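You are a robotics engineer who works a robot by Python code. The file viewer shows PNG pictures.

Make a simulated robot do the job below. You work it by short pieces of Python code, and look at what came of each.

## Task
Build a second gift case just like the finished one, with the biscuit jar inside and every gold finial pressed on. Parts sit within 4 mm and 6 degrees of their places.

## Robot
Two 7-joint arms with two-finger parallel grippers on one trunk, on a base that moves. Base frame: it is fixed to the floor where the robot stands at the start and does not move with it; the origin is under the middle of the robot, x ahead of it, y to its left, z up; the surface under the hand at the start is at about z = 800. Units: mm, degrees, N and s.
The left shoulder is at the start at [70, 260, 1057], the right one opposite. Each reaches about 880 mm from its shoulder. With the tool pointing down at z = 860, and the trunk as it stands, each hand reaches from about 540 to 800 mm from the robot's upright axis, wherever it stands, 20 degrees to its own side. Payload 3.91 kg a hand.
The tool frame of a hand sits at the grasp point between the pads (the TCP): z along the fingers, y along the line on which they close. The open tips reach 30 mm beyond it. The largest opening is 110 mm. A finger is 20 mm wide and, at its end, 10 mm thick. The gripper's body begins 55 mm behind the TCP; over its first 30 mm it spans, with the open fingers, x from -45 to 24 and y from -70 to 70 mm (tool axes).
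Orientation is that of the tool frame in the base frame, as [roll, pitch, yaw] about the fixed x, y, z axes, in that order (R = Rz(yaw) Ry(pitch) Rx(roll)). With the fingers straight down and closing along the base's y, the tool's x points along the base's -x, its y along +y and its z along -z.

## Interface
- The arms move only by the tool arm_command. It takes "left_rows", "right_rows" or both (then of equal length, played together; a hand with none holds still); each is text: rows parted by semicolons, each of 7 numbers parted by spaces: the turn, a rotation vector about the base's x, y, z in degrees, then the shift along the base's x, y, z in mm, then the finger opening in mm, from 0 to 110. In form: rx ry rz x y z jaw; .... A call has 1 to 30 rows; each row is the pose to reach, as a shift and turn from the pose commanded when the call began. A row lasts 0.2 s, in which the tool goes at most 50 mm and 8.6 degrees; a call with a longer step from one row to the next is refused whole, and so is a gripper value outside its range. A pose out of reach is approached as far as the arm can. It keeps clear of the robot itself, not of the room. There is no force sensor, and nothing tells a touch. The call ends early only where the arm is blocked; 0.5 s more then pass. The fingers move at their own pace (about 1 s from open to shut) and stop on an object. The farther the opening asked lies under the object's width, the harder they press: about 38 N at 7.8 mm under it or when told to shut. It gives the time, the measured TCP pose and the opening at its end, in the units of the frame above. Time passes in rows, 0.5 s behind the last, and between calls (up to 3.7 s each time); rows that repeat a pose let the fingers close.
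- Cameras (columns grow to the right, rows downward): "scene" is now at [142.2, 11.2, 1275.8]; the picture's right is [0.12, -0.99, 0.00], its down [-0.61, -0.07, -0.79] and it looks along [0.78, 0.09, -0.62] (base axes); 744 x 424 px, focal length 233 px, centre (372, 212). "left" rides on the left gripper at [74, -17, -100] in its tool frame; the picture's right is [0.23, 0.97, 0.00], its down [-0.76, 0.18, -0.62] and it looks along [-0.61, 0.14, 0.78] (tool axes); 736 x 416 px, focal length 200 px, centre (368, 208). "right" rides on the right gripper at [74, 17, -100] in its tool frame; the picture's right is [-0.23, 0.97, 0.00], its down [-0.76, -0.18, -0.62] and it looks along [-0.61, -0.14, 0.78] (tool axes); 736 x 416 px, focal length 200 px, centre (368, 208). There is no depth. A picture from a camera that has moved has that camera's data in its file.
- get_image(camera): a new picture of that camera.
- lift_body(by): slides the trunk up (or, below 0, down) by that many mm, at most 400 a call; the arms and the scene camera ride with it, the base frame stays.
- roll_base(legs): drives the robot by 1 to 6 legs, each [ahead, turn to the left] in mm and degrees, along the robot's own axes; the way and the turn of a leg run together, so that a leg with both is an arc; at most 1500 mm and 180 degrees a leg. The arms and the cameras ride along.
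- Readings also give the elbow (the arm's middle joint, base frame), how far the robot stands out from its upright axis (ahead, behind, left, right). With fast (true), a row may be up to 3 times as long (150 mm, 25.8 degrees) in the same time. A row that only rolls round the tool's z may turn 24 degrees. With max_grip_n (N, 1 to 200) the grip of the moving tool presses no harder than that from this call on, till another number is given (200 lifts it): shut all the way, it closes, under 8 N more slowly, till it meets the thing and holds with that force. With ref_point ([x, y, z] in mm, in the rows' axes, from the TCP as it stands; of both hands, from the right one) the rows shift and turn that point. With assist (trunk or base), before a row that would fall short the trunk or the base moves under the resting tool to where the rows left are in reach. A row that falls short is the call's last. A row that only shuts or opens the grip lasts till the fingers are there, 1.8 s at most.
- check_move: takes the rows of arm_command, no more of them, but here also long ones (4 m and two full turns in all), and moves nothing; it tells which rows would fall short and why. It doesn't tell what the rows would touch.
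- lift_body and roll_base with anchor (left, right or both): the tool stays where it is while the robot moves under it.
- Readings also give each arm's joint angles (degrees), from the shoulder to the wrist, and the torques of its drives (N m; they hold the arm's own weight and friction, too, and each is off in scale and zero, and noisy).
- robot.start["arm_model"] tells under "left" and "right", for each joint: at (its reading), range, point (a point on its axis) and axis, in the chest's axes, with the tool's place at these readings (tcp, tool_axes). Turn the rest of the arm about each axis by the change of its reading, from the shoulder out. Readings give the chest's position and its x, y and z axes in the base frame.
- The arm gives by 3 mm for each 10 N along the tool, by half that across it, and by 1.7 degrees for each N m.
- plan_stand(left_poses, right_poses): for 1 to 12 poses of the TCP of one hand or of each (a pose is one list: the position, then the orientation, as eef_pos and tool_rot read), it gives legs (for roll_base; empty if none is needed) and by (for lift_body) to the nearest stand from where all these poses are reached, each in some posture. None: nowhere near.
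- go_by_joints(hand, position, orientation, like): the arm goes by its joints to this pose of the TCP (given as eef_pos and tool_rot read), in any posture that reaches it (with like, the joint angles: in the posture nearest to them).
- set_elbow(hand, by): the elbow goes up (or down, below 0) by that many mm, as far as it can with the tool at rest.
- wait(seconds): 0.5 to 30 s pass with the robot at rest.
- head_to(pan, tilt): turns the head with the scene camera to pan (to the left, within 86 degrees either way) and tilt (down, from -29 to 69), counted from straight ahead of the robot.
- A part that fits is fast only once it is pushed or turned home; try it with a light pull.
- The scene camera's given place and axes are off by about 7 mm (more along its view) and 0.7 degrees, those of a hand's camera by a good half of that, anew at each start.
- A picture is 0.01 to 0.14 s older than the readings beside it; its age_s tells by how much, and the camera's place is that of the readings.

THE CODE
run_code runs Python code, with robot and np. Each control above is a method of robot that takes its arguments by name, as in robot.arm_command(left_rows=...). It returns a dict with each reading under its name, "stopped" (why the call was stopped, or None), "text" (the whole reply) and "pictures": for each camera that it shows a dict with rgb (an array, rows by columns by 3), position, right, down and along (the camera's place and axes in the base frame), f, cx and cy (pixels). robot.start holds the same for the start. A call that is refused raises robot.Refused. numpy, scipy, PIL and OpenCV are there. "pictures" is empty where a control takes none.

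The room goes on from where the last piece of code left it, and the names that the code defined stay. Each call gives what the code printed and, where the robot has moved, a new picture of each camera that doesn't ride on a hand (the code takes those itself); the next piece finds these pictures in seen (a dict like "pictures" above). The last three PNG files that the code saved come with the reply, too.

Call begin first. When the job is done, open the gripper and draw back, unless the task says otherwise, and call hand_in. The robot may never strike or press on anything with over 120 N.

Request:
begin()

```text
The code runs in /workdir/runs/start0.
time: 0.0
left_eef_pos: [562.1, 290.3, 1138.6]
left_tool_rot: [-180.0, 0.1, -179.9]
left_finger_gap: 109.6
left_joint angles: [144.4, 11.1, -146.7, 66.5, -83.6, 63.1, 120.4]
left_joint torques: [18.59, -1.64, 2.58, -4.81, -0.14, 0.01, 0.1]
left_elbow: [310.9, 311.7, 1347.7]
right_eef_pos: [525.8, -142.6, 1047.7]
right_tool_rot: [-179.9, -0.1, -180.0]
right_finger_gap: 109.9
right_joint angles: [131.5, 14.0, -110.4, 87.7, -83.6, 40.4, 158.5]
right_joint torques: [18.04, 1.33, 5.44, -4.48, -0.11, 0.22, -0.13]
right_elbow: [354.3, -323.4, 1298.1]
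trunk travel left (down, up): [-567.0, 373.0]
robot x, y, heading: [-3.2, 2.1, 0.2]
stands out: [614.0, 284.0, 394.0, 398.0]
chest position: [0.2, 0.7, 1057.9]
chest axes: [[1.0, 0.0, -0.0002], [0.0, 1.0, 0.0], [0.0002, 0.0, 1.0]]
head pan, tilt: [6.9, 38.1]
at 0 s; pictures: scene
```

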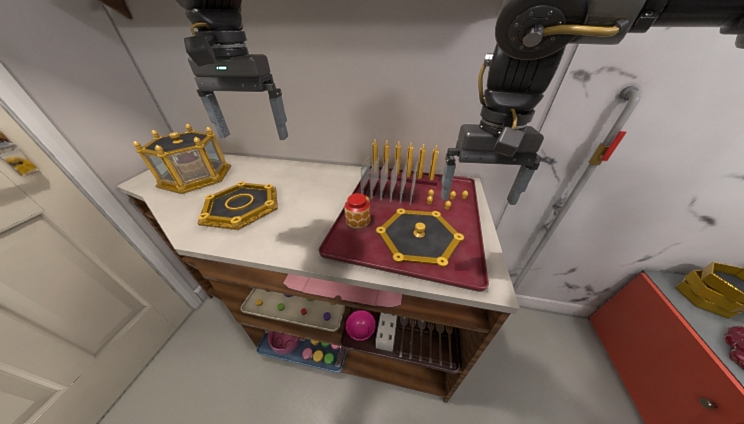

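```python
from PIL import Image
import numpy as np, json
print({k:v for k,v in robot.start.items() if k not in('pictures','text')})
def save(p,name,scale=2,crop=None):
    im=Image.fromarray(p['rgb'])
    if crop: im=im.crop(crop)
    im=im.resize((int(im.width*scale),int(im.height*scale)),Image.LANCZOS); im.save(name)
def pic(c):
    r=robot.get_image(camera=c); return r['pictures'][c]
s=pic('scene'); l=pic('left'); r=pic('right')
save(s,'s.png',4,(100,100,520,320)); save(l,'l.png'); save(r,'r.png')
for p in (s,l,r): print({k:v for k,v in p.items() if k!='rgb'})
```

```text
{'stopped': None, 'time': 0.0, 'left_eef_pos': [562.1, 290.3, 1138.6], 'left_tool_rot': [-180.0, 0.1, -179.9], 'left_finger_gap': 109.6, 'left_joint angles': [144.4, 11.1, -146.7, 66.5, -83.6, 63.1, 120.4], 'left_joint torques': [18.59, -1.64, 2.58, -4.81, -0.14, 0.01, 0.1], 'left_elbow': [310.9, 311.7, 1347.7], 'right_eef_pos': [525.8, -142.6, 1047.7], 'right_tool_rot': [-179.9, -0.1, -180.0], 'right_finger_gap': 109.9, 'right_joint angles': [131.5, 14.0, -110.4, 87.7, -83.6, 40.4, 158.5], 'right_joint torques': [18.04, 1.33, 5.44, -4.48, -0.11, 0.22, -0.13], 'right_elbow': [354.3, -323.4, 1298.1], 'trunk travel left (down, up)': [-567.0, 373.0], 'robot x, y, heading': [-3.2, 2.1, 0.2], 'stands out': [614.0, 284.0, 394.0, 398.0], 'chest position': [0.2, 0.7, 1057.9], 'chest axes': [[1.0, 0.0, -0.0002], [0.0, 1.0, 0.0], [0.0002, 0.0, 1.0]], 'head pan, tilt': [6.9, 38.1], 'arm_model': {'left': {'at': [144.42, 11.06, -146.68, 66.51, -83.65, 63.07, 120.42], 'range': [[-66.0, 170.0], [-23.0, 147.0], [-147.0, 147.0], [2.0, 144.0], [-84.0, 84.0], [-115.0, 115.0], [-172.0, 172.0]], 'point': [[69.8, 187.8, 0.1], [69.8, 260.1, 0.1], [134.6, 281.9, 90.7], [308.8, 316.0, 289.8], [526.4, 231.1, 306.1], [561.4,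 290.7, 271.0], [561.5, 290.7, 216.0]], 'axis': [[0.0, -1.0, 0.0], [-0.8134, 0.0, 0.5817], [-0.5708, -0.1919, -0.7983], [0.3536, 0.8201, -0.4499], [-0.2281, -0.3909, -0.8917], [-0.8625, 0.5061, -0.0012], [-0.0013, 0.0002, 1.0]], 'slides': [False, False, False, False, False, False, False], 'tcp': [561.7, 290.7, 81.0], 'tool_axes': [[-1.0, -0.0002, -0.0013], [-0.0002, 1.0, -0.0002], [0.0013, -0.0002, -1.0]]}, 'right': {'at': [131.51, 13.99, -110.42, 87.67, -83.65, 40.36, 158.54], 'range': [[-66.0, 170.0], [-23.0, 147.0], [-147.0, 147.0], [2.0, 144.0], [-84.0, 84.0], [-115.0, 115.0], [-172.0, 172.0]], 'point': [[69.8, -187.8, 0.1], [69.8, -260.2, 0.1], [152.3, -287.6, 73.1], [357.2, -323.5, 240.0], [479.0, -123.5, 240.4], [525.7, -141.9, 181.3], [525.6, -141.9, 126.3]], 'axis': [[0.0, -1.0, 0.0], [0.6629, 0.0, -0.7487], [0.7265, -0.2418, 0.6432], [-0.5581, 0.3385, 0.7576], [0.7096, -0.2786, 0.6472], [0.3658, 0.9307, -0.0004], [-0.0007, -0.0001, -1.0]], 'slides': [False, False, False, False, False, False, False], 'tcp': [525.5, -141.9, -8.7], 'tool_axes': [[-1.0, -0.0001, 0.0007], [-0.0001, 1.0, -0.0001], [-0.0007, -0.0001, -1.0]]}}}
{'position': array([ 142.2,   11.2, 1275.8]), 'right': array([ 0.1204, -0.9927,  0.    ]), 'down': array([-0.613 , -0.0744, -0.7866]), 'along': array([ 0.7809,  0.0947, -0.6175]), 'f': 232.7, 'cx': 372.0, 'cy': 212.0, 'age_s': 0.037}
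{'position': array([ 488. ,  273.6, 1239.9]), 'right': array([-2.259e-01,  9.742e-01,  2.000e-04]), 'down': array([0.7618, 0.1765, 0.6232]), 'along': array([ 0.6071,  0.1409, -0.782 ]), 'f': 199.7, 'cx': 368.0, 'cy': 208.0, 'age_s': 0.05}
{'position': array([ 452.5, -124.2, 1147.3]), 'right': array([2.266e-01, 9.740e-01, 1.000e-04]), 'down': array([ 0.7618, -0.1773,  0.6232]), 'along': array([ 0.607 , -0.1412, -0.7821]), 'f': 199.7, 'cx': 368.0, 'cy': 208.0, 'age_s': 0.035}
at 0 s; pictures: s.png, l.png, r.png
```

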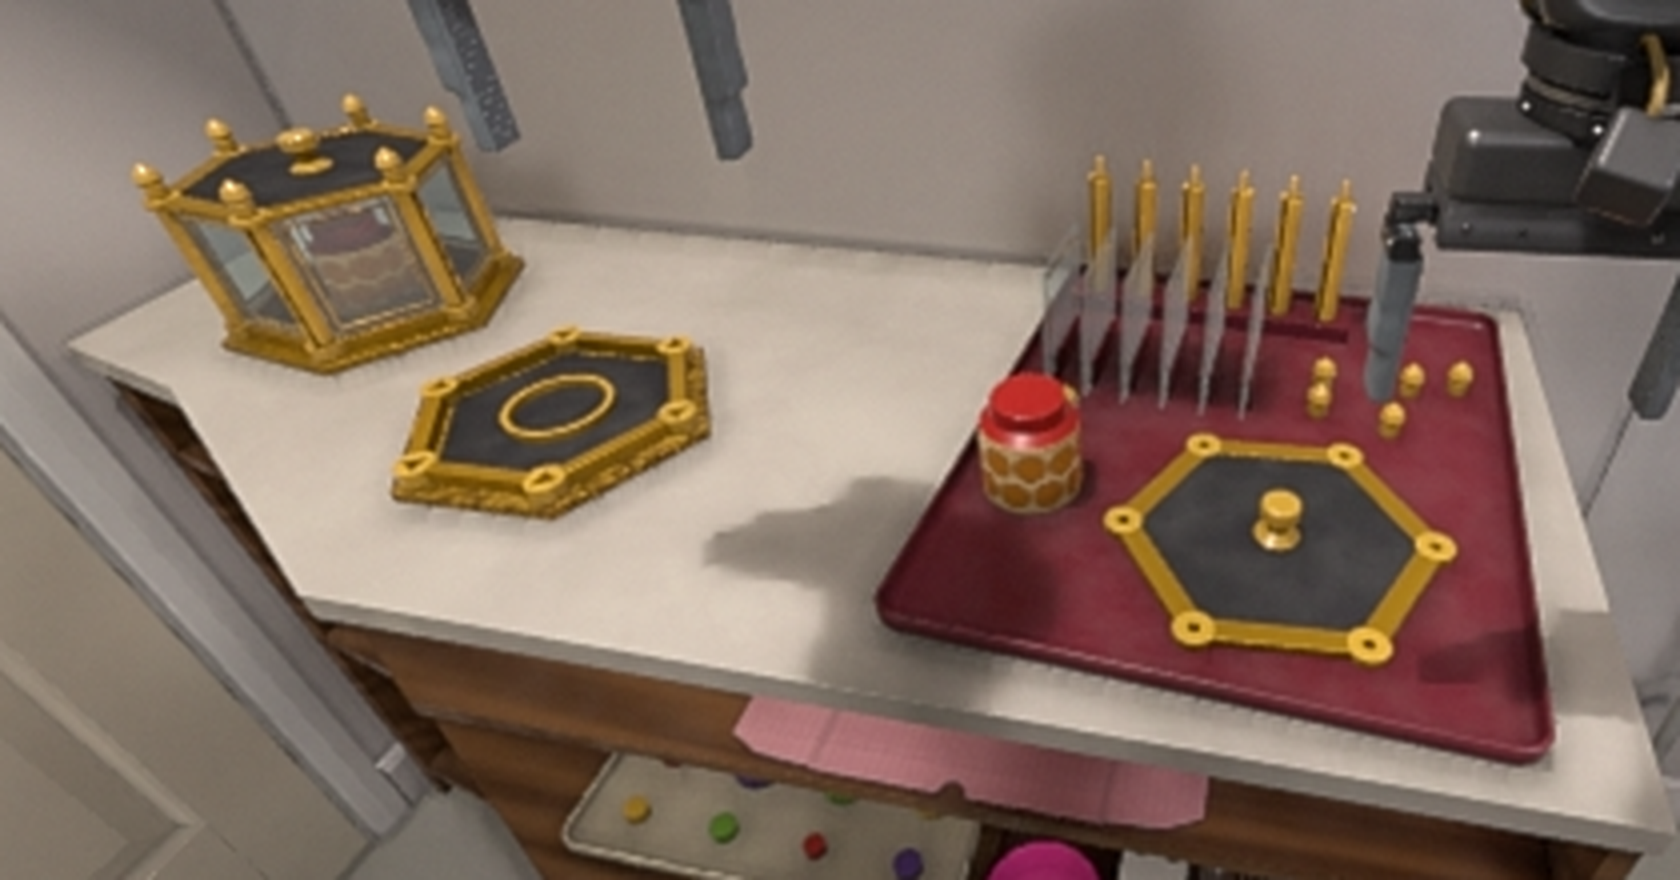

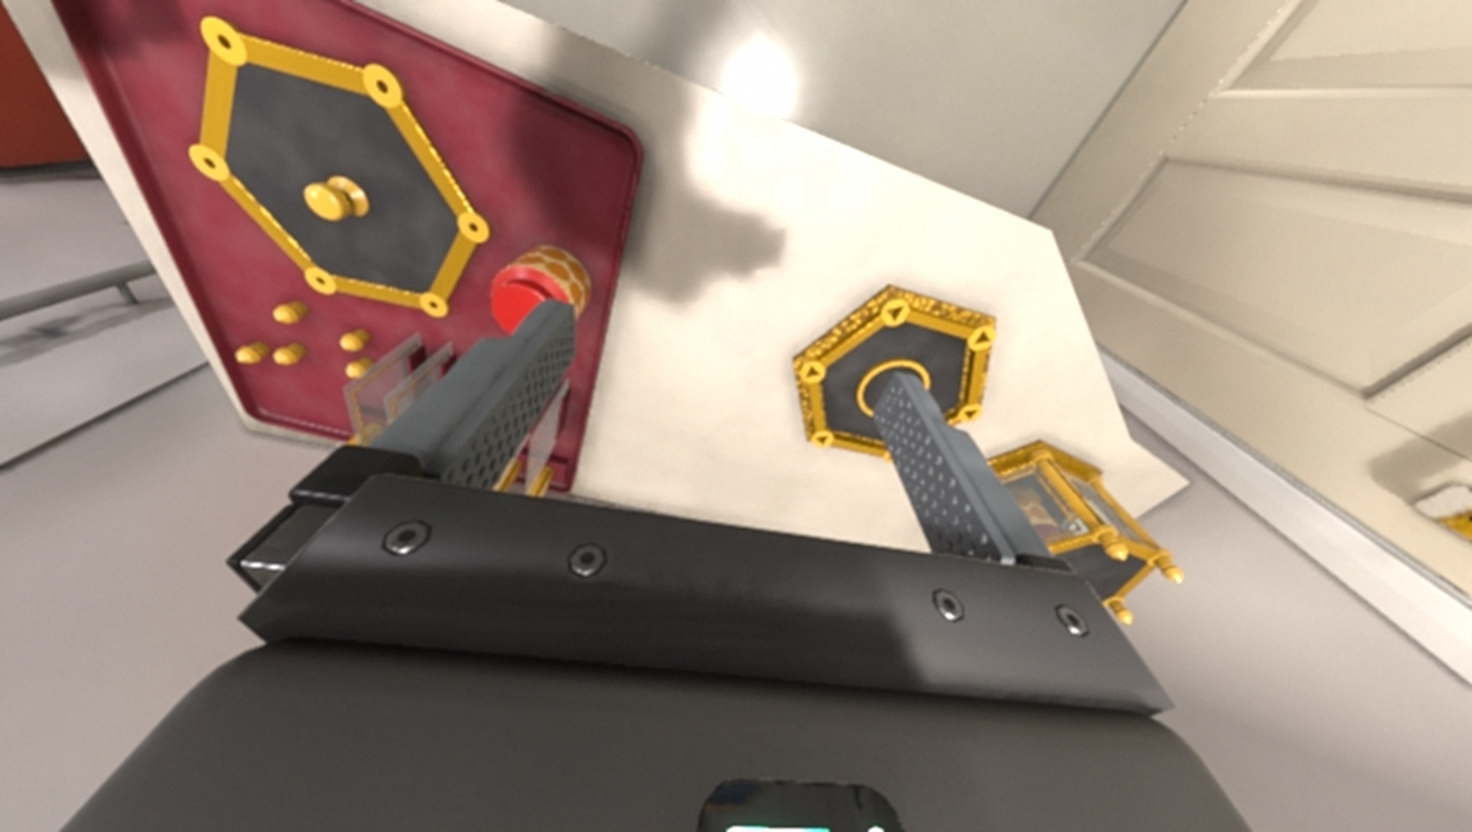

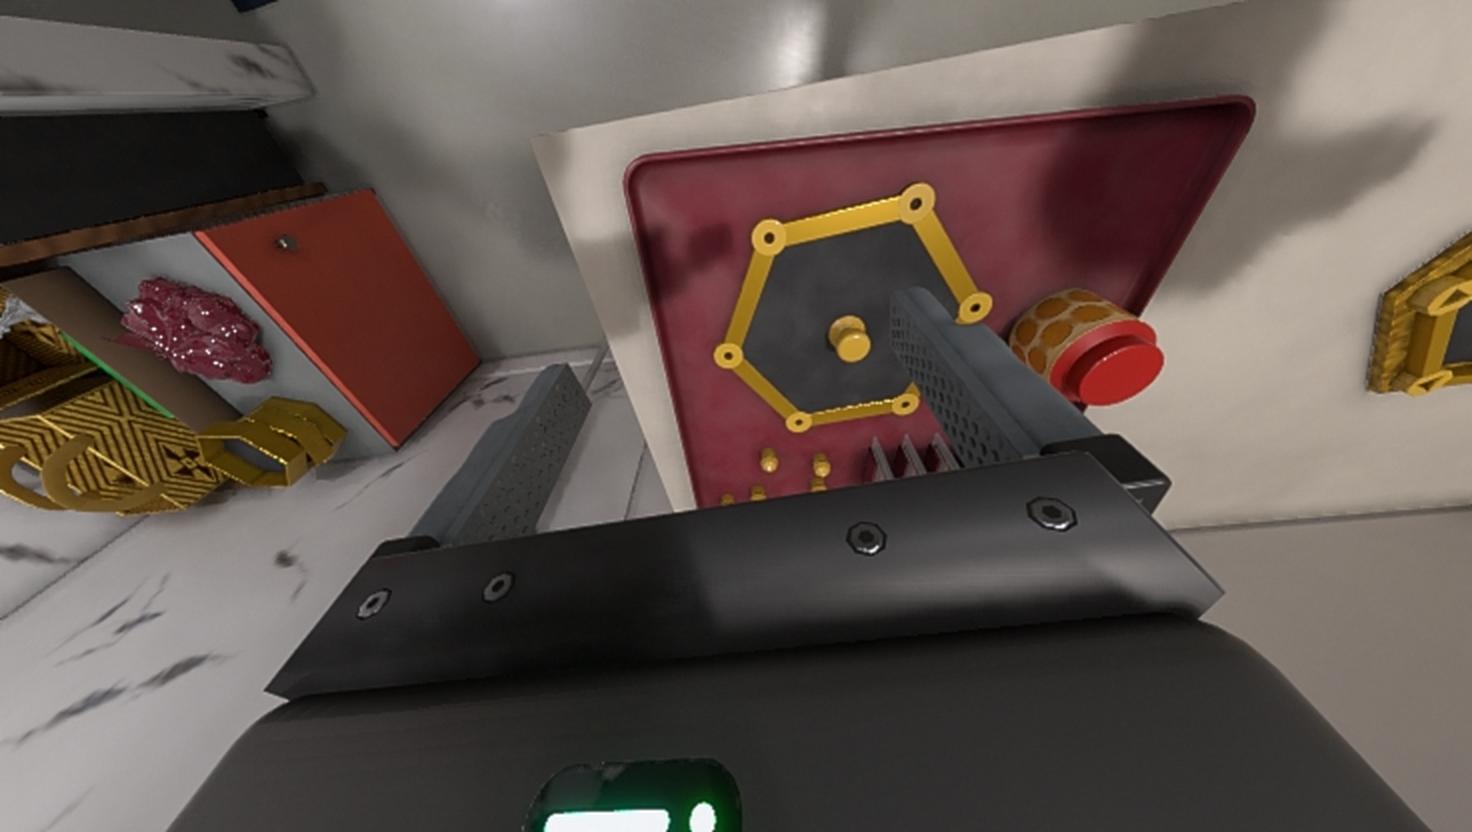

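```python
import time, cv2
from scipy.spatial.transform import Rotation as Rot
from scipy.optimize import least_squares
np.set_printoptions(precision=2,suppress=True,linewidth=160)
def ray(p,u,v):
    d=p['right']*(u-p['cx'])/p['f']+p['down']*(v-p['cy'])/p['f']+p['along']; return d/np.linalg.norm(d)
def onz(p,u,v,z):
    d=ray(p,u,v); return p['position']+d*(z-p['position'][2])/d[2]
def proj(p,X):
    X=np.asarray(X,float)-p['position']; z=X@p['along']
    return np.stack([p['cx']+p['f']*(X@p['right'])/z,p['cy']+p['f']*(X@p['down'])/z],-1)
def tri(obs):
    A=np.zeros((3,3));b=np.zeros(3)
    for p,u,v in obs:
        d=ray(p,u,v);M=np.eye(3)-np.outer(d,d);A+=M;b+=M@p['position']
    X=np.linalg.solve(A,b); return X,[np.round(proj(p,X)-[u,v],1) for p,u,v in obs]
def S(u,v): return (100+u/4,100+v/4)
for n,(u,v),z in [('base',(557,405),810),('lid',(1277,535),810),('jar',(1030,490),805),('post0',(1100,285),815),('post5',(1326,320),815),('pane0',(1048,385),805),('pane5',(1243,415),805),('fin',(1390,432),805),('fin',(1460,390),805),('tableFL',(310,598),800),('tableFR',(1670,830),800),('tableBR',(1520,312),800),('tableB',(800,245),800),('done',(370,310),810)]:
    print(n,onz(s,*S(u,v),z))
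print(tri([(s,*S(1193,628)),(l,381/2,85/2),(r,917/2,203/2)]))
print(tri([(s,*S(1369,645)),(l,223/2,41/2),(r,770/2,237/2)]))
print(tri([(s,*S(1434,547)),(l,209/2,162/2),(r,728/2,355/2)]))
print(tri([(s,*S(1123,520)),(l,473/2,227/2),(r,975/2,306/2)]))
print(tri([(s,*S(543,478)),(l,895/2,312/2)]))
print(tri([(s,*S(413,464)),(l,981/2,337/2)]))
print(tri([(s,*S(678,410)),(l,812/2,372/2)]))
print(robot.get_image(camera='left')['text'])
```

```text
base [735.74 543.76 810.  ]
lid [646.44 -65.53 810.  ]
jar [679.87 121.66 805.  ]
post0 [996.85 102.38 815.  ]
post5 [ 952.81 -123.51  815.  ]
pane0 [824.06 130.01 805.  ]
pane5 [799.1  -43.07 805.  ]
fin [ 789.57 -165.05  805.  ]
fin [ 860.4 -235.1  805. ]
tableFL [513.93 594.52 800.  ]
tableFR [ 448.13 -270.41  800.  ]
tableBR [1019.2  -325.04  800.  ]
tableB [1078.26  457.26  800.  ]
done [866.56 821.64 810.  ]
(array([543.48,  -7.92, 819.16]), [array([ 0.1, -0.1]), array([ 0.2, -1.2]), array([-0. ,  1.2])])
(array([ 542.19, -117.62,  819.77]), [array([ 0.2, -0. ]), array([-0. , -1.3]), array([0.2, 1.2])])
(array([ 636.42, -173.48,  819.56]), [array([0.4, 0.2]), array([ 0.2, -0.8]), array([0.6, 1. ])])
(array([640.03,  45.77, 817.81]), [array([0.1, 0.1]), array([ 0.3, -1.4]), array([0. , 1.8])])
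(array([629.19, 486.7 , 822.37]), [array([-0.1,  0. ]), array([-0.2,  0.1])])
(array([635.71, 599.56, 819.83]), [array([-0.2, -0. ]), array([-0.3,  0. ])])
(array([722.32, 423.38, 824.77]), [array([ 0., -0.]), array([ 0., -0.])])
taken
at 0 s; pictures: none, as the robot has not moved
```

```python
def RfromE(e): return Rot.from_euler('xyz',e,degrees=True).as_matrix()
def EfromR(R): return Rot.from_matrix(R).as_euler('xyz',degrees=True)
def Rz(a): return Rot.from_euler('z',a,degrees=True).as_matrix()
def Ry(a): return Rot.from_euler('y',a,degrees=True).as_matrix()
def Rx(a): return Rot.from_euler('x',a,degrees=True).as_matrix()
R0=np.diag([-1.,1,-1])
def Rdown(yaw,tilt=0):
    # tilt>0: fingers lean toward the hand's 'forward' (tool -x)
    return Rz(yaw)@Ry(-tilt)@R0
last=dict(robot.start)
CMD={}
def meas(h): return np.array(last[h+'_eef_pos'],float),RfromE(last[h+'_tool_rot'])
JAW={'left':110,'right':110}
def sync(h): CMD[h]=meas(h)
sync('left');sync('right')
def upd(r):
    for k,v in r.items():
        if k not in('pictures',): last[k]=v
    return r
def mkrows(h,poses,jaws):
    p0,Ra=CMD[h]; out=[]
    for (p,R),j in zip(poses,jaws):
        rv=Rot.from_matrix(R@Ra.T).as_rotvec(degrees=True); d=p-p0
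        out.append(' '.join('%.3f'%x for x in (*rv,*d,j)))
    return ';'.join(out)
def interp(a,b,step=40,astep=7,nmin=1):
    rv=Rot.from_matrix(b[1]@a[1].T).as_rotvec(degrees=True)
    n=int(max(nmin,np.ceil(np.linalg.norm(b[0]-a[0])/step),np.ceil(np.linalg.norm(rv)/astep)))
    return [(a[0]+(b[0]-a[0])*k/n,Rot.from_rotvec(rv*k/n,degrees=True).as_matrix()@a[1]) for k in range(1,n+1)]
def err(h):
    p,R=meas(h); return p-CMD[h][0],Rot.from_matrix(R@CMD[h][1].T).as_rotvec(degrees=True)
def status(h):
    e=err(h)
    print(h,'pos',last[h+'_eef_pos'],'err',e[0],e[1],'gap',last[h+'_finger_gap'],'q',last[h+'_joint angles'],'stop',last.get('stopped'))
def go(h,p=None,R=None,jaw=None,step=40,astep=7,hold=0,quiet=False,**kw):
    p=CMD[h][0] if p is None else np.array(p,float); R=CMD[h][1] if R is None else R
    if jaw is not None: JAW[h]=jaw
    poses=interp(CMD[h],(p,R),step,astep)+[(p,R)]*hold
    while poses:
        ch,poses=poses[:30],poses[30:]
        r=upd(robot.arm_command(**{h+'_rows':mkrows(h,ch,[JAW[h]]*len(ch))},**kw))
        CMD[h]=ch[-1]
        if r['stopped']:
            print('STOPPED',r['text']); sync(h); return False
    if not quiet: status(h)
    return True
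def chk(h,plist):
    r=robot.check_move(**{h+'_rows':mkrows(h,[(np.array(p,float),R) for p,R in plist],[JAW[h]]*len(plist))}); print(r['text']); return r
chk('left',[((660,500,1000),Rdown(0))])
chk('left',[((700,540,920),Rdown(0))])
chk('left',[((700,540,920),Rdown(30))])
chk('right',[((780,-50,980),Rdown(0))])
print(robot.plan_stand(left_poses=[[735,545,900,180,0,180],[990,100,900,180,0,180],[950,-120,900,180,0,180]])['text'])
print(robot.plan_stand(left_poses=[[735+110,545,900,180,0,180],[735-110,545,900,180,0,180],[735,655,900,180,0,180],[735,435,900,180,0,180]])['text'])
```

```text
left hand would fall short: row 1 (row 1: joint 3, 5 at its end (1 is at the shoulder); short by 203.0 mm and 1.0 degrees; another posture of the arm reaches the last pose; with assist the robot looks for a place from which the rows are in reach)
left hand would fall short: row 1 (row 1: joint 3, 5 at its end (1 is at the shoulder); short by 203.0 mm and 1.0 degrees; another posture of the arm reaches the last pose; with assist the robot looks for a place from which the rows are in reach)
left hand would fall short: row 1 (row 1: joint 3, 5 at its end (1 is at the shoulder); short by 203.0 mm and 17.0 degrees; another posture of the arm reaches the last pose; with assist the robot looks for a place from which the rows are in reach)
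right hand would fall short: row 1 (row 1: joint 3 at its end (1 is at the shoulder); short by 142.0 mm and 0.0 degrees; no clear posture reaches the last pose from here; it does with the base 200.0 mm ahead and 0.0 to the left; with assist the robot looks for a place from which the rows are in reach)
legs: [[150.0, 0.0], [0.0, -60.0]]
by: 0.0
legs: [[0.0, 45.0], [212.1, 0.0], [0.0, -75.0]]
by: 0.0
at 0 s; pictures: scene
```

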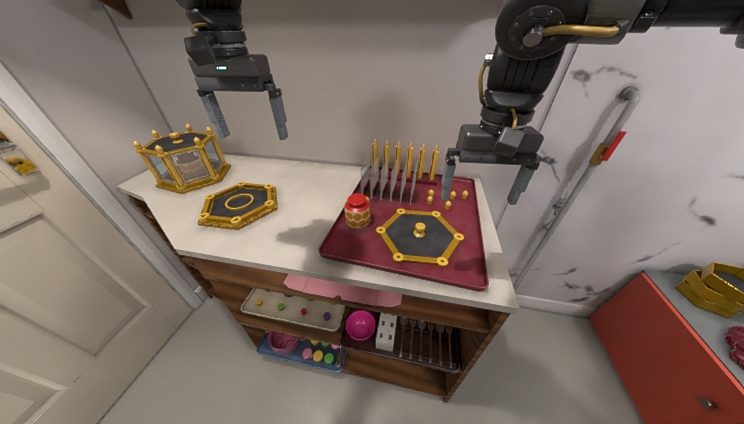

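```python
AM=robot.start['arm_model']
KM={}
for h in('left','right'):
    m=AM[h]; ax=np.array(m['axis']); ax/=np.linalg.norm(ax,axis=1)[:,None]
    U,_,Vt=np.linalg.svd(np.array(m['tool_axes']).T)
    KM[h]=dict(q0=np.array(m['at']),lo=np.array(m['range'])[:,0],hi=np.array(m['range'])[:,1],pt=np.array(m['point']),ax=ax,tcp=np.array(m['tcp']),R=U@Vt)
def rod(a,t):
    K=np.array([[0,-a[2],a[1]],[a[2],0,-a[0]],[-a[1],a[0],0]]); return np.eye(3)+np.sin(t)*K+(1-np.cos(t))*K@K
def fk(h,q,full=False):
    k=KM[h]; R=np.eye(3); t=np.zeros(3); pts=[];axs=[]
    for i in range(7):
        pts.append(R@k['pt'][i]+t); axs.append(R@k['ax'][i])
        Ri=rod(k['ax'][i],np.radians(q[i]-k['q0'][i])); t=t+R@(k['pt'][i]-Ri@k['pt'][i]); R=R@Ri
    if full: return R@k['tcp']+t,R@k['R'],np.array(pts),np.array(axs)
    return R@k['tcp']+t,R@k['R']
def rotvec(R):
    c=np.clip((np.trace(R)-1)/2,-1,1); a=np.arccos(c); v=np.array([R[2,1]-R[1,2],R[0,2]-R[2,0],R[1,0]-R[0,1]])
    return v*0.5 if a<1e-6 else v*a/(2*max(np.sin(a),1e-6))
def ik(h,p,R,q,it=80,center=True):
    k=KM[h]; q=np.array(q,float); mid=(k['lo']+k['hi'])/2; half=(k['hi']-k['lo'])/2
    for i in range(it):
        pp,RR,pts,axs=fk(h,q,True)
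        e=np.r_[(p-pp)/300,rotvec(R@RR.T)]
        J=np.vstack([np.cross(axs,pp-pts).T/300,axs.T])
        Jp=J.T@np.linalg.inv(J@J.T+1e-3*np.eye(6))
        dq=Jp@e
        if center and i<it-15:
            x=(q-mid)/half; dq+=(np.eye(7)-np.linalg.pinv(J)@J)@(-0.25*x**5)
        dq*=min(1,0.4/np.abs(dq).max()) if np.abs(dq).max()>0 else 1
        q=np.clip(q+np.degrees(dq),k['lo'],k['hi'])
    pp,RR=fk(h,q); e=np.linalg.norm(p-pp)+np.degrees(np.linalg.norm(rotvec(R@RR.T)))*3
    return q,e,np.minimum(q-k['lo'],k['hi']-q).min()
rng=np.random.default_rng(0)
def iks(h,p,R,n=12):
    k=KM[h]; out=[]
    for i in range(n):
        q,e,m=ik(h,np.array(p,float),R,k['lo']+(k['hi']-k['lo'])*rng.uniform(.1,.9,7),60)
        if e<1.5 and not any(np.abs(q-o[0]).max()<15 for o in out): out.append((q,m))
    return sorted(out,key=lambda o:-o[1])
t=time.time()
for z in (-100,-200,-300,-400,-500):
    for x in (350,450,550,650,750):
        o=iks('left',(x,260,z),Rdown(0),10)
        print(z,x,[(np.round(q).astype(int).tolist(),int(m)) for q,m in o[:3]])
print(time.time()-t)
```

```text
-100 350 [([134, 43, -106, 143, -73, 30, -170], 0)]
-100 450 [([131, 37, -115, 120, -74, 28, 170], 1), ([-42, 146, 53, 121, -64, 29, 171], 0)]
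-100 550 [([126, 28, -120, 94, -76, 30, 152], 8)]
-100 650 [([119, 13, -130, 58, -78, 41, 129], 5)]
-100 750 []
-200 350 []
-200 450 []
-200 550 [([112, 31, -115, 97, -74, 17, 154], 9)]
-200 650 [([107, 18, -120, 62, -76, 26, 133], 7), ([108, -18, 122, 63, 74, 27, -134], 5)]
-200 750 [([81, 3, 5, 17, -30, -100, 27], 15), ([80, -2, -6, 19, 29, -101, -25], 14)]
-300 350 []
-300 450 [([100, 38, -113, 119, -72, -1, 169], 2)]
-300 550 [([97, 32, -111, 94, -73, 5, 152], 11)]
-300 650 [([94, 19, -112, 58, -75, 14, 130], 9)]
-300 750 [([73, 1, 0, 18, -5, -91, 4], 16)]
-400 350 []
-400 450 [([82, 38, -107, 110, -71, -14, 161], 11)]
-400 550 [([82, 31, -103, 84, -72, -5, 144], 12)]
-400 650 [([80, 16, -101, 43, -74, 4, 119], 10), ([44, -1, 14, 59, -41, -106, 31], 9), ([45, 1, -15, 57, 46, -106, -35], 9)]
-400 750 []
-500 350 [([59, 41, -100, 114, -70, -33, 159], 12), ([-5, 15, -22, 116, 37, -110, -12], 5)]
-500 450 [([62, 36, -95, 95, -70, -24, 145], 14), ([8, 6, -12, 100, 25, -108, -13], 7)]
-500 550 [([24, -2, 12, 76, -35, -102, 25], 13), ([24, 2, -12, 76, 36, -102, -25], 13), ([63, 27, -87, 67, -71, -18, 127], 12)]
-500 650 [([49, 7, -8, 32, -47, -76, 46], 29), ([72, 4, -127, 21, -56, 26, 121], 18), ([47, -6, 5, 35, 43, -79, -41], 16)]
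-500 750 []
5.486363649368286
at 0 s; pictures: none, as the robot has not moved
```

```python
r=upd(robot.lift_body(by=150)); sync('left');sync('right'); print(r['text'])
r=upd(robot.head_to(pan=0,tilt=68)); s1=pic('scene'); save(s1,'s.png'); print({k:v for k,v in s1.items() if k!='rgb'})
```

```text
time: 2.3
left_eef_pos: [563.0, 290.4, 1286.3]
left_tool_rot: [-180.0, 0.0, -179.9]
left_finger_gap: 109.6
left_joint angles: [144.5, 10.8, -147.2, 66.3, -83.4, 63.6, 120.3]
left_joint torques: [19.16, -1.36, 2.4, -5.36, -0.05, 0.07, -0.09]
left_elbow: [308.4, 313.3, 1491.1]
right_eef_pos: [526.2, -140.9, 1197.7]
right_tool_rot: [-179.9, -0.1, -180.0]
right_finger_gap: 109.9
right_joint angles: [131.6, 13.9, -110.4, 87.4, -83.8, 40.5, 158.3]
right_joint torques: [18.37, 0.92, 5.07, -4.57, -0.23, 0.35, -0.19]
right_elbow: [358.4, -325.2, 1445.9]
trunk travel left (down, up): [-717.0, 223.0]
robot x, y, heading: [-3.2, 2.1, 0.2]
stands out: [615.0, 284.0, 392.0, 397.0]
chest position: [1.0, -0.1, 1205.6]
chest axes: [[1.0, 0.0, -0.0006], [0.0, 1.0, 0.0], [0.0006, 0.0, 1.0]]
head pan, tilt: [6.9, 38.1]
{'position': array([ 110.1,    0. , 1383.5]), 'right': array([-0., -1.,  0.]), 'down': array([-0.93,  0.  , -0.37]), 'along': array([ 0.37, -0.  , -0.93]), 'f': 232.7, 'cx': 372.0, 'cy': 212.0, 'age_s': 0.026}
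at 4 s; pictures: scene, s.png
```

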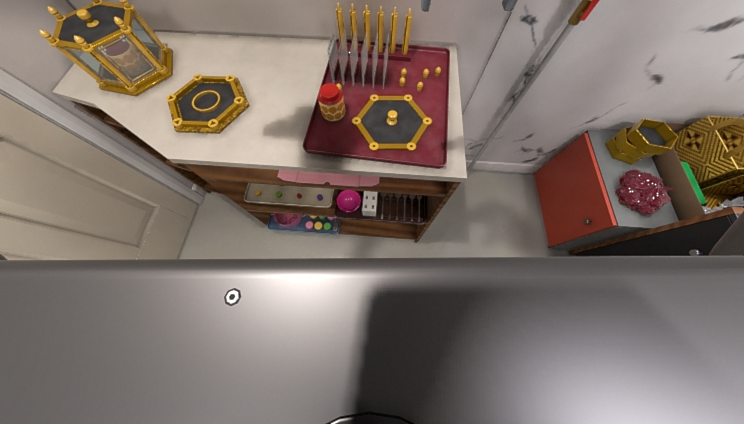

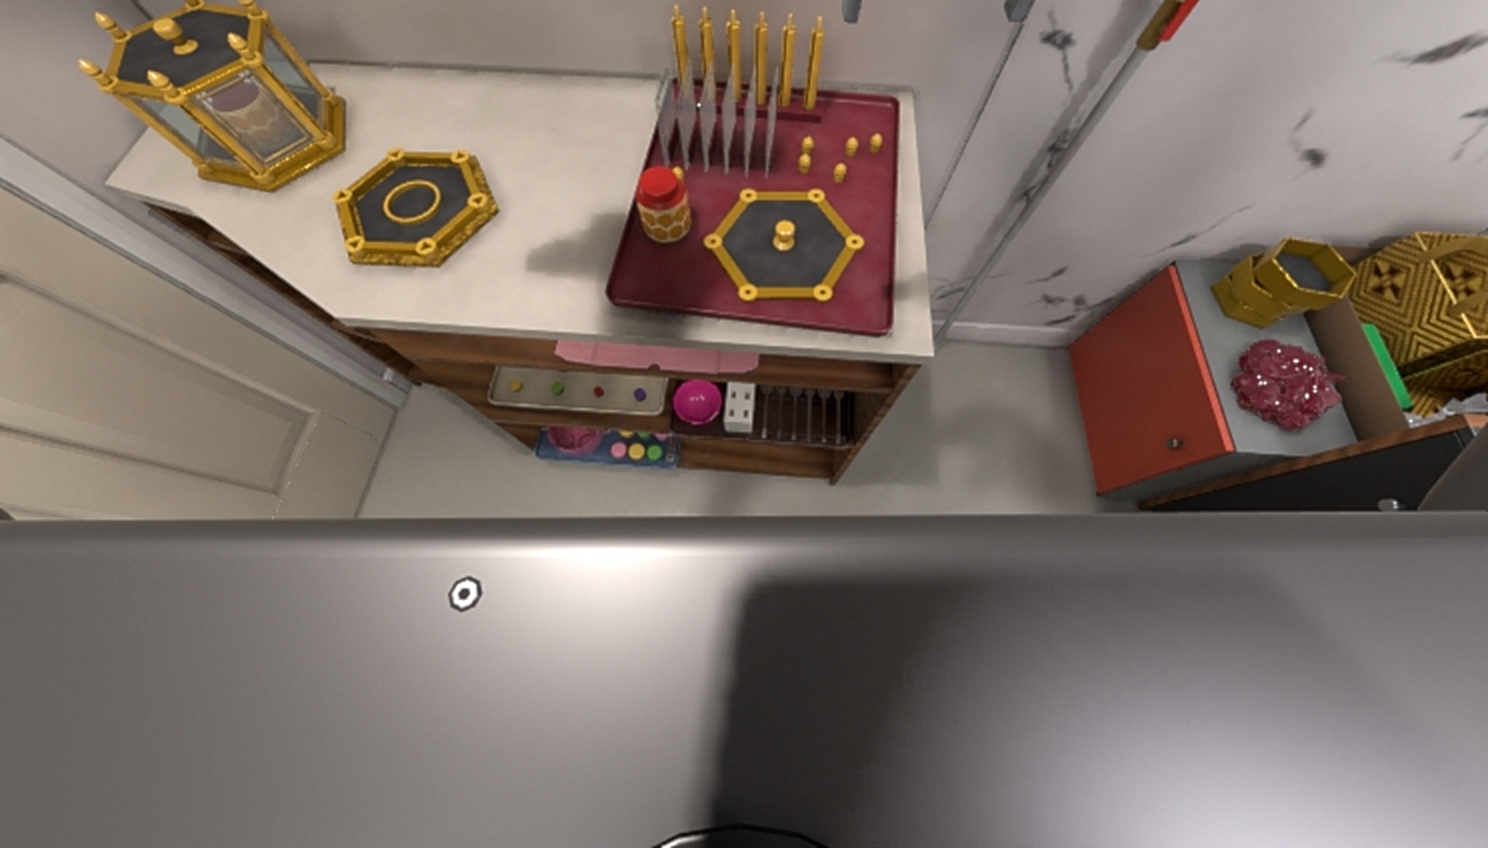

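```python
ims=[]
for pan in (70,-70):
    upd(robot.head_to(pan=pan,tilt=45)); p=pic('scene'); ims.append(p['rgb'])
upd(robot.head_to(pan=10,tilt=42))
Image.fromarray(np.vstack(ims)).save('s.png')
chk('right',[(CMD['right'][0]+[-60,0,0],Rdown(0,-15)),(CMD['right'][0]+[-100,0,0],Rdown(0,-30))])
chk('right',[(CMD['right'][0],Rdown(90,0)),(CMD['right'][0],Rdown(170,0))])
chk('right',[(CMD['right'][0],Rdown(-90,0)),(CMD['right'][0],Rdown(-170,0))])
```

```text
every row is in reach
every row is in reach
right hand would fall short: row 1, 2 (row 1: joint 5, 7 at its end (1 is at the shoulder); short by 1.0 mm and 75.0 degrees; another posture of the arm reaches the last pose; with assist the robot looks for a place from which the rows are in reach)
at 10 s; pictures: scene, s.png
```

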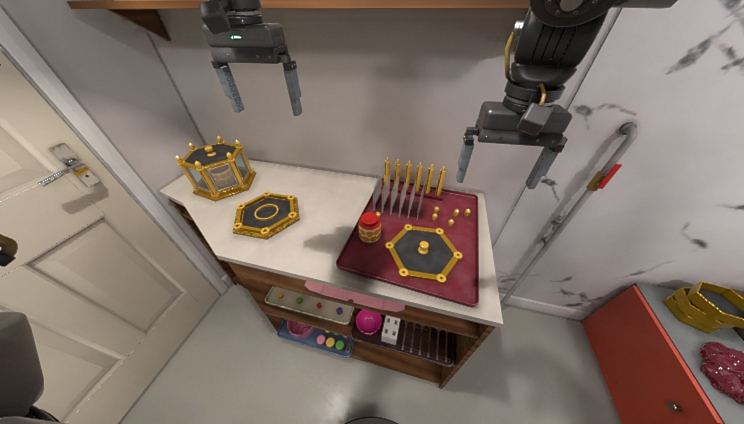

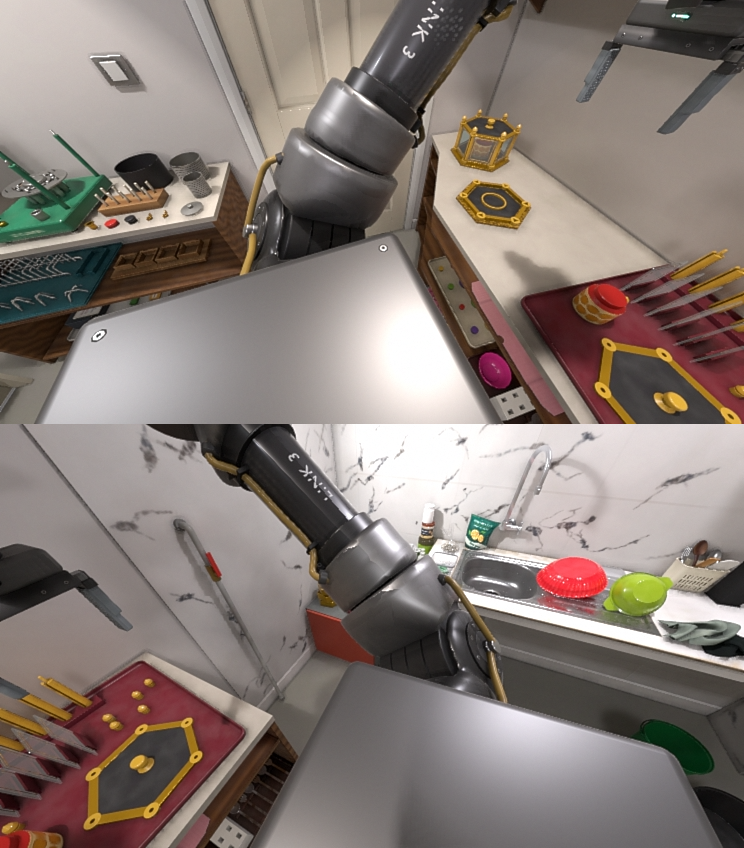

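```python
upd(robot.head_to(pan=10,tilt=5)); sa=pic('scene'); save(sa,'sa.png')
go('right',R=Rdown(90,0),astep=20)
go('right',R=Rdown(170,0),astep=20)
ra=pic('right'); save(ra,'r.png')
print(ra['position'],sa['position'])
```

```text
right pos [526.6, -142.2, 1196.7] err [ 0.4 -1.3 -1. ] [-0.   0.2  0.2] gap 109.9 q [141.4, 10.0, -129.3, 92.1, -60.9, 49.5, 76.8] stop None
right pos [527.9, -141.4, 1198.6] err [ 1.7 -0.5  0.9] [-0.18  0.13  0.3 ] gap 109.9 q [141.8, 9.5, -130.3, 92.2, -59.7, 49.9, -2.7] stop None
[ 596.5 -171.3 1297.4] [ 148.8   17.5 1481.5]
at 14 s; pictures: scene, sa.png, r.png
```

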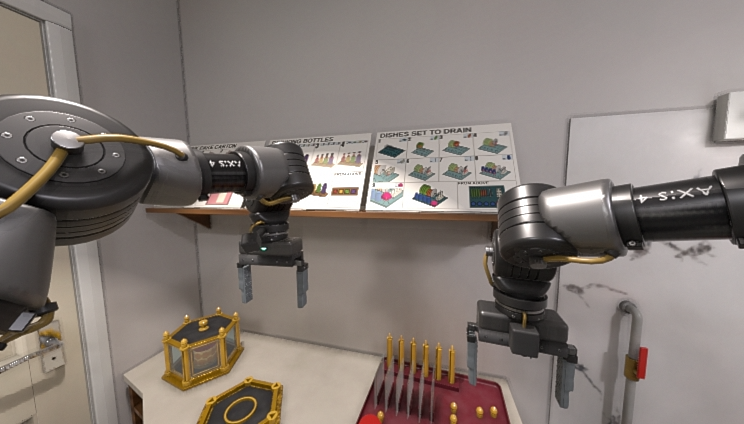

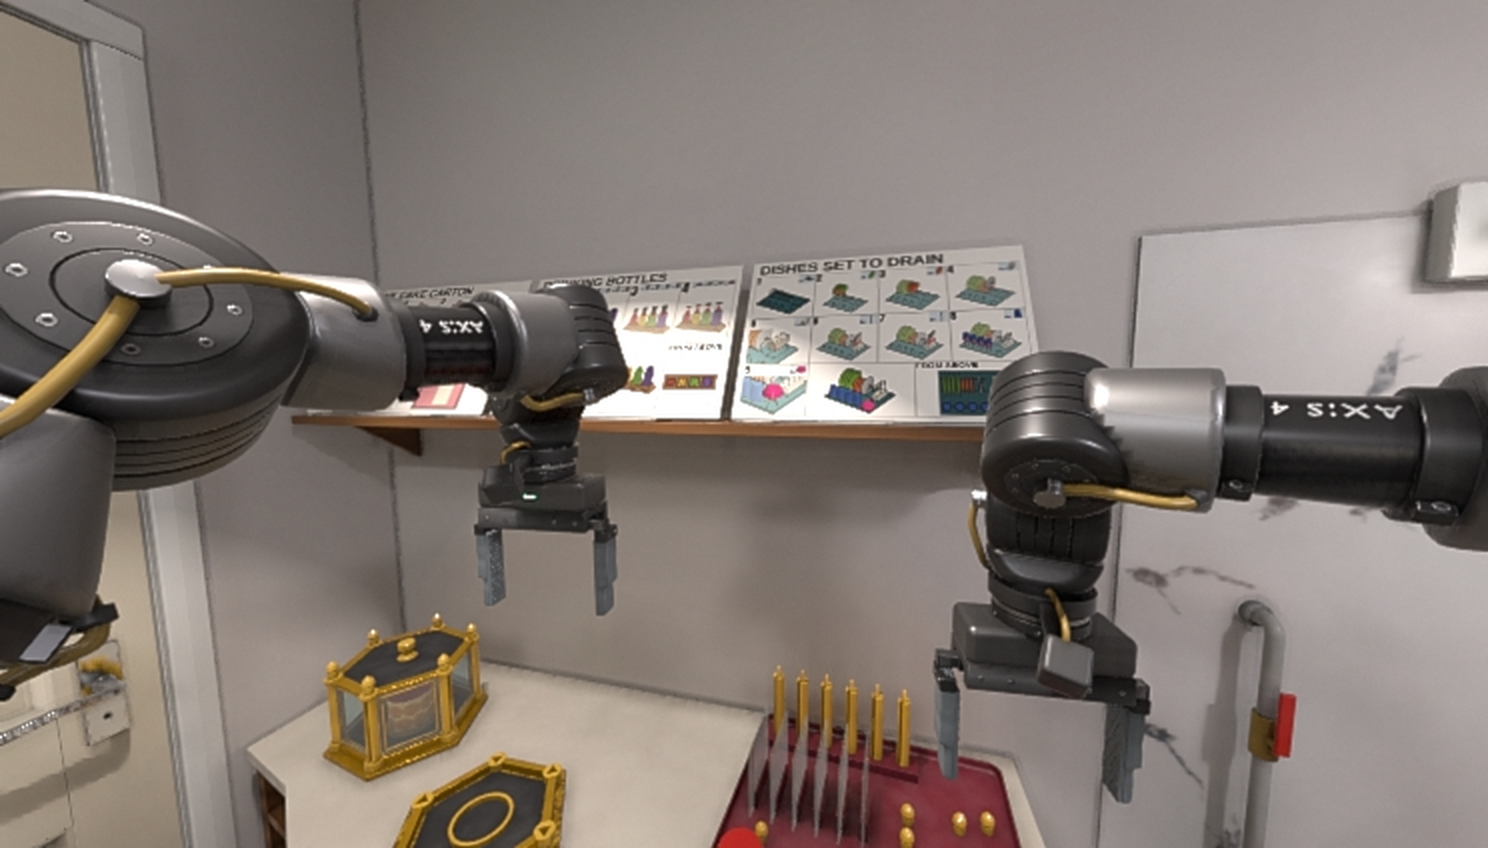

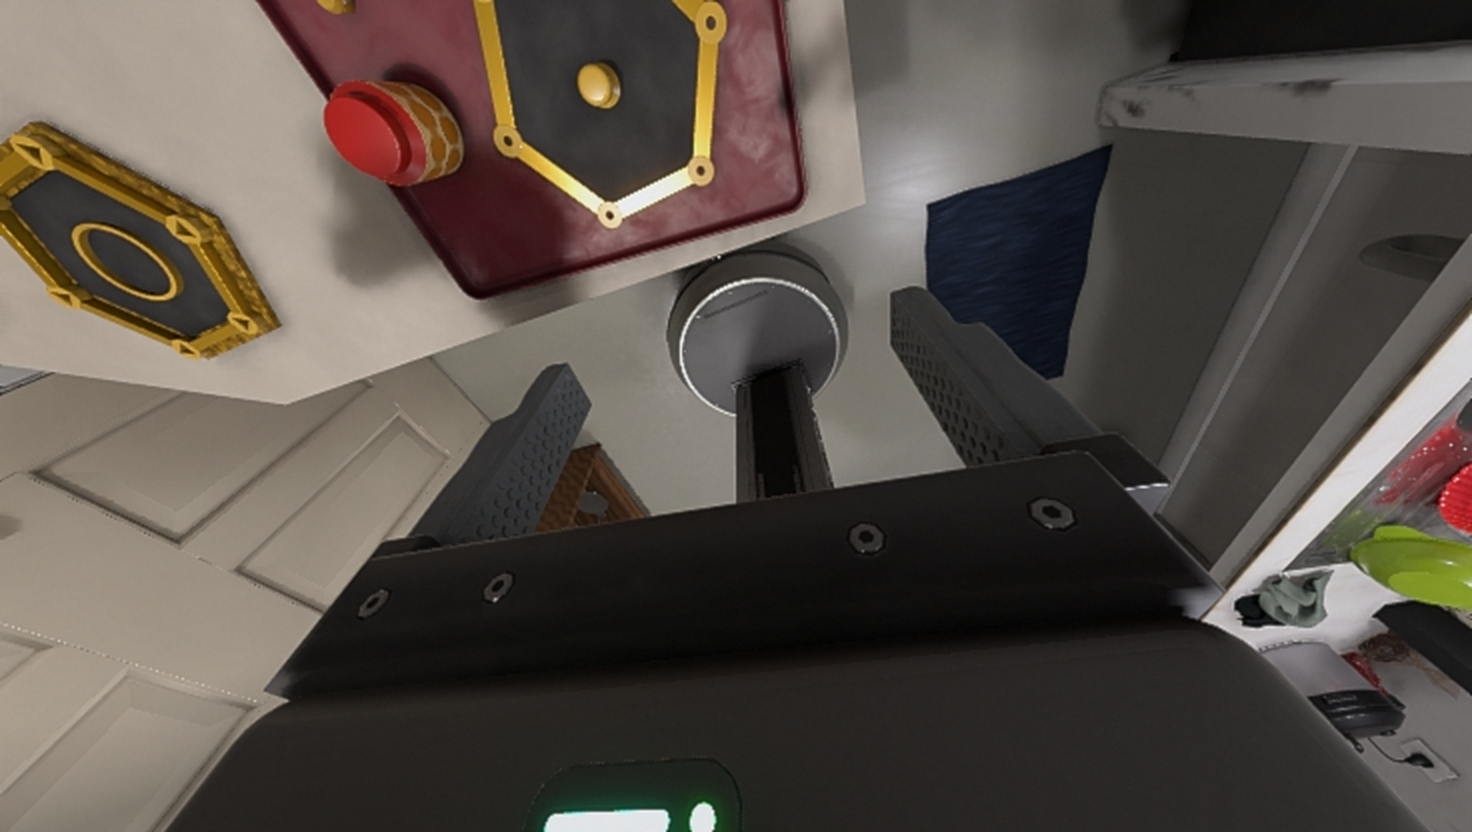

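```python
for z in (30,100,200,280):
    print(z,[onz(ra,u/2,v/2,z)[:2] for u,v in[(750,250),(667,335),(848,325),(760,277),(680,345),(840,330),(735,415)]])
print('sideboard foot',onz(s1,835/2,483/2,0),onz(s1,540/2,455/2,0), onz(s1,420/2,385/2,0))
print('table corners',tri([(s1,933/2,354/2),(s,*S(1672,829)),(ra,865/2,203/2)]),tri([(s1,332/2,318/2),(s,*S(310,598)),(ra,288/2,404/2)]))
print('far left',tri([(s1,106/2,182/2),(s,*S(70,343)),(l,1188/2,482/2)]))
print('wall', onz(s1,915/2,88/2,800),onz(s1,400/2,68/2,800),onz(sa,600/2,690/2,800))
s2=seen['scene']
for x in (900,950,1000,1050):
    for (u,v) in[(295,420),(980,432)]:
        d=ray(sa,u/2,v/2); print(x,sa['position']+d*(x-sa['position'][0])/d[0],end=' ')
    print()
```

```text
30 [array([241.41, -74.62]), array([ 89.72, 297.58]), array([-121.11, -293.4 ]), array([152.31, -73.39]), array([ 37.22, 274.27]), array([-128.8 , -263.52]), array([-332.14,  218.91])]
100 [array([261.02, -79.96]), array([117.71, 271.69]), array([ -81.48, -286.65]), array([176.84, -78.8 ]), array([ 68.11, 249.66]), array([ -88.74, -258.43]), array([-280.85,  197.36])]
200 [array([289.04, -87.59]), array([157.7 , 234.69]), array([ -24.86, -277.02]), array([211.89, -86.52]), array([112.24, 214.5 ]), array([ -31.52, -251.15]), array([-207.58,  166.57])]
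280 [array([311.45, -93.69]), array([189.69, 205.09]), array([  20.44, -269.31]), array([239.93, -92.7 ]), array([147.54, 186.38]), array([  14.27, -245.33]), array([-148.97,  141.94])]
sideboard foot [ 472.44 -277.64    0.  ] [562.51 636.32   0.  ] [ 806.37 1073.95    0.  ]
table corners (array([ 452.55, -272.39,  797.67]), [array([-0.1,  0.6]), array([-0.7, -1. ]), array([ 0.7, -0. ])]) (array([522.73, 617.12, 790.51]), [array([ 2. , -0.3]), array([-3.2, -0.7]), array([ 1.2, -0.6])])
far left (array([ 802.46, 1107.68,  791.11]), [array([-0.2, -0.3]), array([-1.1, -0.4]), array([-1.4, -0.6])])
wall [1034.17 -326.04  800.  ] [1093.96  670.92  800.  ] [1059.77  504.56  800.  ]
900 [ 900.   1054.64 1408.72] 900 [ 900.   -211.98 1407.97] 
950 [ 950.   1123.67 1403.88] 950 [ 950.   -227.25 1403.07] 
1000 [1000.   1192.7  1399.04] 1000 [1000.   -242.53 1398.18] 
1050 [1050.   1261.73 1394.19] 1050 [1050.   -257.8  1393.28]
at 14 s; pictures: none, as the robot has not moved
```

```python
def ik_freeyaw(h,p,q,tilt=0):
    # tool straight down, joint 7 kept near 0
    k=KM[h]; q=np.array(q,float); mid=(k['lo']+k['hi'])/2; half=(k['hi']-k['lo'])/2; q[6]=0
    for i in range(70):
        pp,RR,pts,axs=fk(h,q,True)
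        e=np.r_[(p-pp)/300,np.cross(RR[:,2],[0,0,-1])[:2]]
        J=np.vstack([np.cross(axs,pp-pts).T/300,axs.T[:2]])[:,:6]
        dq=J.T@np.linalg.solve(J@J.T+1e-3*np.eye(5),e)
        if i<55: dq+=(np.eye(6)-np.linalg.pinv(J)@J)@(-0.25*((q-mid)/half)[:6]**7)
        dq*=min(1,0.3/max(np.abs(dq).max(),1e-9))
        q[:6]=np.clip(q[:6]+np.degrees(dq),k['lo'][:6],k['hi'][:6])
    pp,RR=fk(h,q); e=np.linalg.norm(p-pp)+np.degrees(np.arccos(min(1,-RR[2,2])))*3
    yaw=np.degrees(np.arctan2(-RR[1,0],-RR[0,0]))
    return q,e,np.minimum(q-k['lo'],k['hi']-q)[:6].min(),yaw
ys=np.arange(900,-301,-100)
for z in (-200,-350,-480):
    print('z',z,'   y:',' '.join('%8d'%y for y in ys))
    for x in range(800,199,-100):
        row=[]
        for y in ys:
            q,e,m,yaw=ik_freeyaw('left',np.array([x,y,z]),[90,32,-105,90,-72,0,0])
            row.append('%3d/%4d'%(m,yaw) if e<2 else '    .   ')
        print('%12d'%x,' '.join(row))
```

```text
z -200    y:      900      800      700      600      500      400      300      200      100        0     -100     -200     -300
         800     .        .        .        .        .        .        .        .        .        .        .        .        .   
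         700     .        .        .        .        .        .      5/-119   5/-130     .        .        .        .        .   
         600     .        .        .      0/ -85   6/-107   9/-126  12/-141  14/-152  15/-159  13/-161     .        .        .   
         500     .        .      0/ -70   2/ -99   5/-121   8/-141  12/-158  16/-171  18/ 179  19/ 175   5/ 177     .        .   
         400     .        .        .        .      0/-130   6/-153   9/-174  10/ 168  17/ 158  21/ 154   7/ 156     .        .   
         300     .        .     23/ -93  25/-113     .        .        .        .        .     13/ 132   3/ 136     .        .   
         200   1/  23  29/ -75  23/ -89  16/-107     .        .        .        .        .      1/ 108     .        .        .   
z -350    y:      900      800      700      600      500      400      300      200      100        0     -100     -200     -300
         800     .        .        .        .        .        .        .        .        .        .        .        .        .   
         700     .        .        .        .        .        .      6/-122   3/-133     .        .        .        .        .   
         600     .        .        .     10/ -90  13/-104  14/-122  15/-136  16/-147  16/-153  12/-153     .        .        .   
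         500     .        .     13/ -71  13/ -97  13/-117  14/-136  15/-152  16/-165  17/-174  17/-177   4/-173     .        .   
         400     .     10/ -65  11/ -81  11/-103  11/-124  12/-146  14/-167  16/ 175  18/ 165  18/ 161   5/ 164     .        .   
         300     .     12/ -58  13/ -83  13/-104   9/-127   5/-155     .        .      7/ 141  12/ 139   0/ 144     .        .   
         200  10/ -62  23/ -64  28/ -84  24/-101   6/-123     .        .        .        .      0/ 114     .        .        .   
z -480    y:      900      800      700      600      500      400      300      200      100        0     -100     -200     -300
         800     .        .        .        .        .        .        .        .        .        .        .        .        .   
         700     .        .        .        .        .        .        .        .        .        .        .        .        .   
         600     .        .        .        .     22/ -92  19/-108  19/-121  18/-131  16/-134   1/-152     .        .        .   
         500     .        .      3/-103  22/ -88  22/-107  21/-123  19/-138  19/-151  18/-159  16/-160     .        .        .   
         400     .        .     26/ -76  26/ -96  24/-113  21/-131  19/-150  18/-167  17/-178  16/ 177   5/-176     .        .   
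         300     .     27/ -61  36/ -83  35/ -99  31/-115  23/-135  17/-161  15/ 175  15/ 161  14/ 157   3/ 162     .        .   
         200     .     48/ -73  52/ -86  38/ -97  23/-109  13/-131   7/-171   7/ 147  10/ 134   6/ 135     .        .        .
at 14 s; pictures: none, as the robot has not moved
```

```python
go('right',p=(500,-260,1060),R=Rdown(90,0),astep=8)
go('left',p=(520,260,1060),R=Rdown(-45,0))
r=upd(robot.lift_body(by=90)); sync('left');sync('right'); print(r['chest position'])
def base():
    c=np.array(last['chest position']); A=np.array(last['chest axes']); return c,np.degrees(np.arctan2(A[0,1],A[0,0]))
def roll(legs,**kw):
    r=upd(robot.roll_base(legs=legs,**kw)); sync('left');sync('right'); print('base',r['robot x, y, heading'],base(),r['stopped']); return r
roll([[0,50],[200,0]])
```

```text
right pos [498.7, -262.9, 1061.7] err [-1.3 -2.9  1.7] [ 0.3 -0.  -0.2] gap 109.9 q [127.9, 32.0, -126.3, 111.1, -65.1, 24.4, 74.4] stop None
left pos [519.2, 261.4, 1062.6] err [-0.8  1.4  2.6] [-0.28 -0.    0.1 ] gap 109.6 q [127.3, 29.8, -128.1, 106.1, -64.1, 25.9, 116.5] stop None
[1.9, 0.6, 1296.5]
base [131.3, 162.0, 51.5] (array([ 128.3,  158.7, 1295.5]), np.float64(51.28829259857686)) None
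at 25 s; pictures: scene
```

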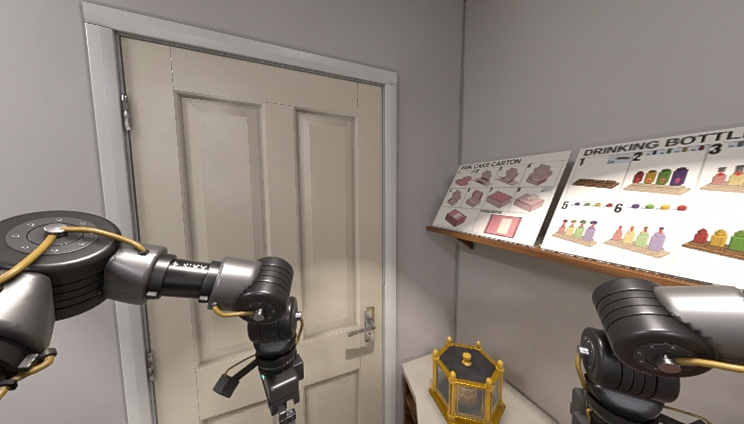

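```python
roll([[45,0],[0,-66]])
upd(robot.head_to(pan=30,tilt=45))
status('left');status('right')
chk('left',[((700,500,1020),Rdown(-20))])
```

```text
base [162.2, 199.8, -14.2] (array([ 158.1,  198.2, 1296.2]), np.float64(-14.051529012156482)) None
left pos [725.7, 325.8, 1152.3] err [-0.2 -0.5  0.3] [ 0.14 -0.03  0.  ] gap 109.6 q [127.5, 30.0, -128.0, 106.2, -64.4, 26.1, 116.5] stop None
right pos [579.5, -180.8, 1153.6] err [ 0.1 -2.   0.6] [0. 0. 0.] gap 109.9 q [128.0, 31.9, -126.2, 111.0, -65.4, 24.7, 74.1] stop None
every row is in reach
at 30 s; pictures: scene
```

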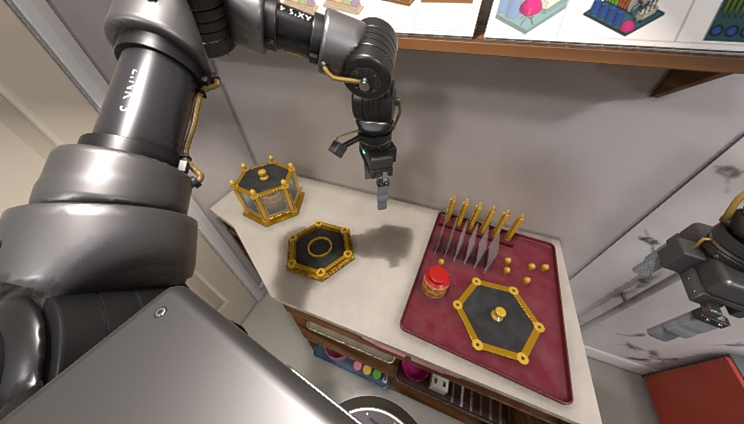

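```python
LIB={}
def snap(name,c='left'):
    r=robot.get_image(camera=c); p=dict(r['pictures'][c]); p['cam']=c
    if c!='scene':
        p['tp'],p['tR']=meas(c); p['cmd']=CMD[c]; p['q']=np.array(last[c+'_joint angles'])
    p['base']=base(); LIB[name]=p; return p
go('left',p=(720,545,1000),R=Rdown(-20))
a=snap('b0'); save(a,'a.png')
go('left',p=(720,545,900),R=Rdown(-20))
a=snap('b1'); save(a,'b.png')
```

```text
left pos [719.2, 544.8, 1003.0] err [-0.8 -0.2  3. ] [-0.19  0.07 -0.2 ] gap 109.6 q [111.1, 61.2, -128.2, 104.4, -68.7, 5.1, 124.6] stop None
left pos [721.0, 545.2, 901.3] err [1.  0.2 1.3] [-0.19  0.07 -0.2 ] gap 109.6 q [91.1, 59.3, -122.1, 95.8, -58.9, -2.3, 119.5] stop None
at 34 s; pictures: scene, a.png, b.png
```

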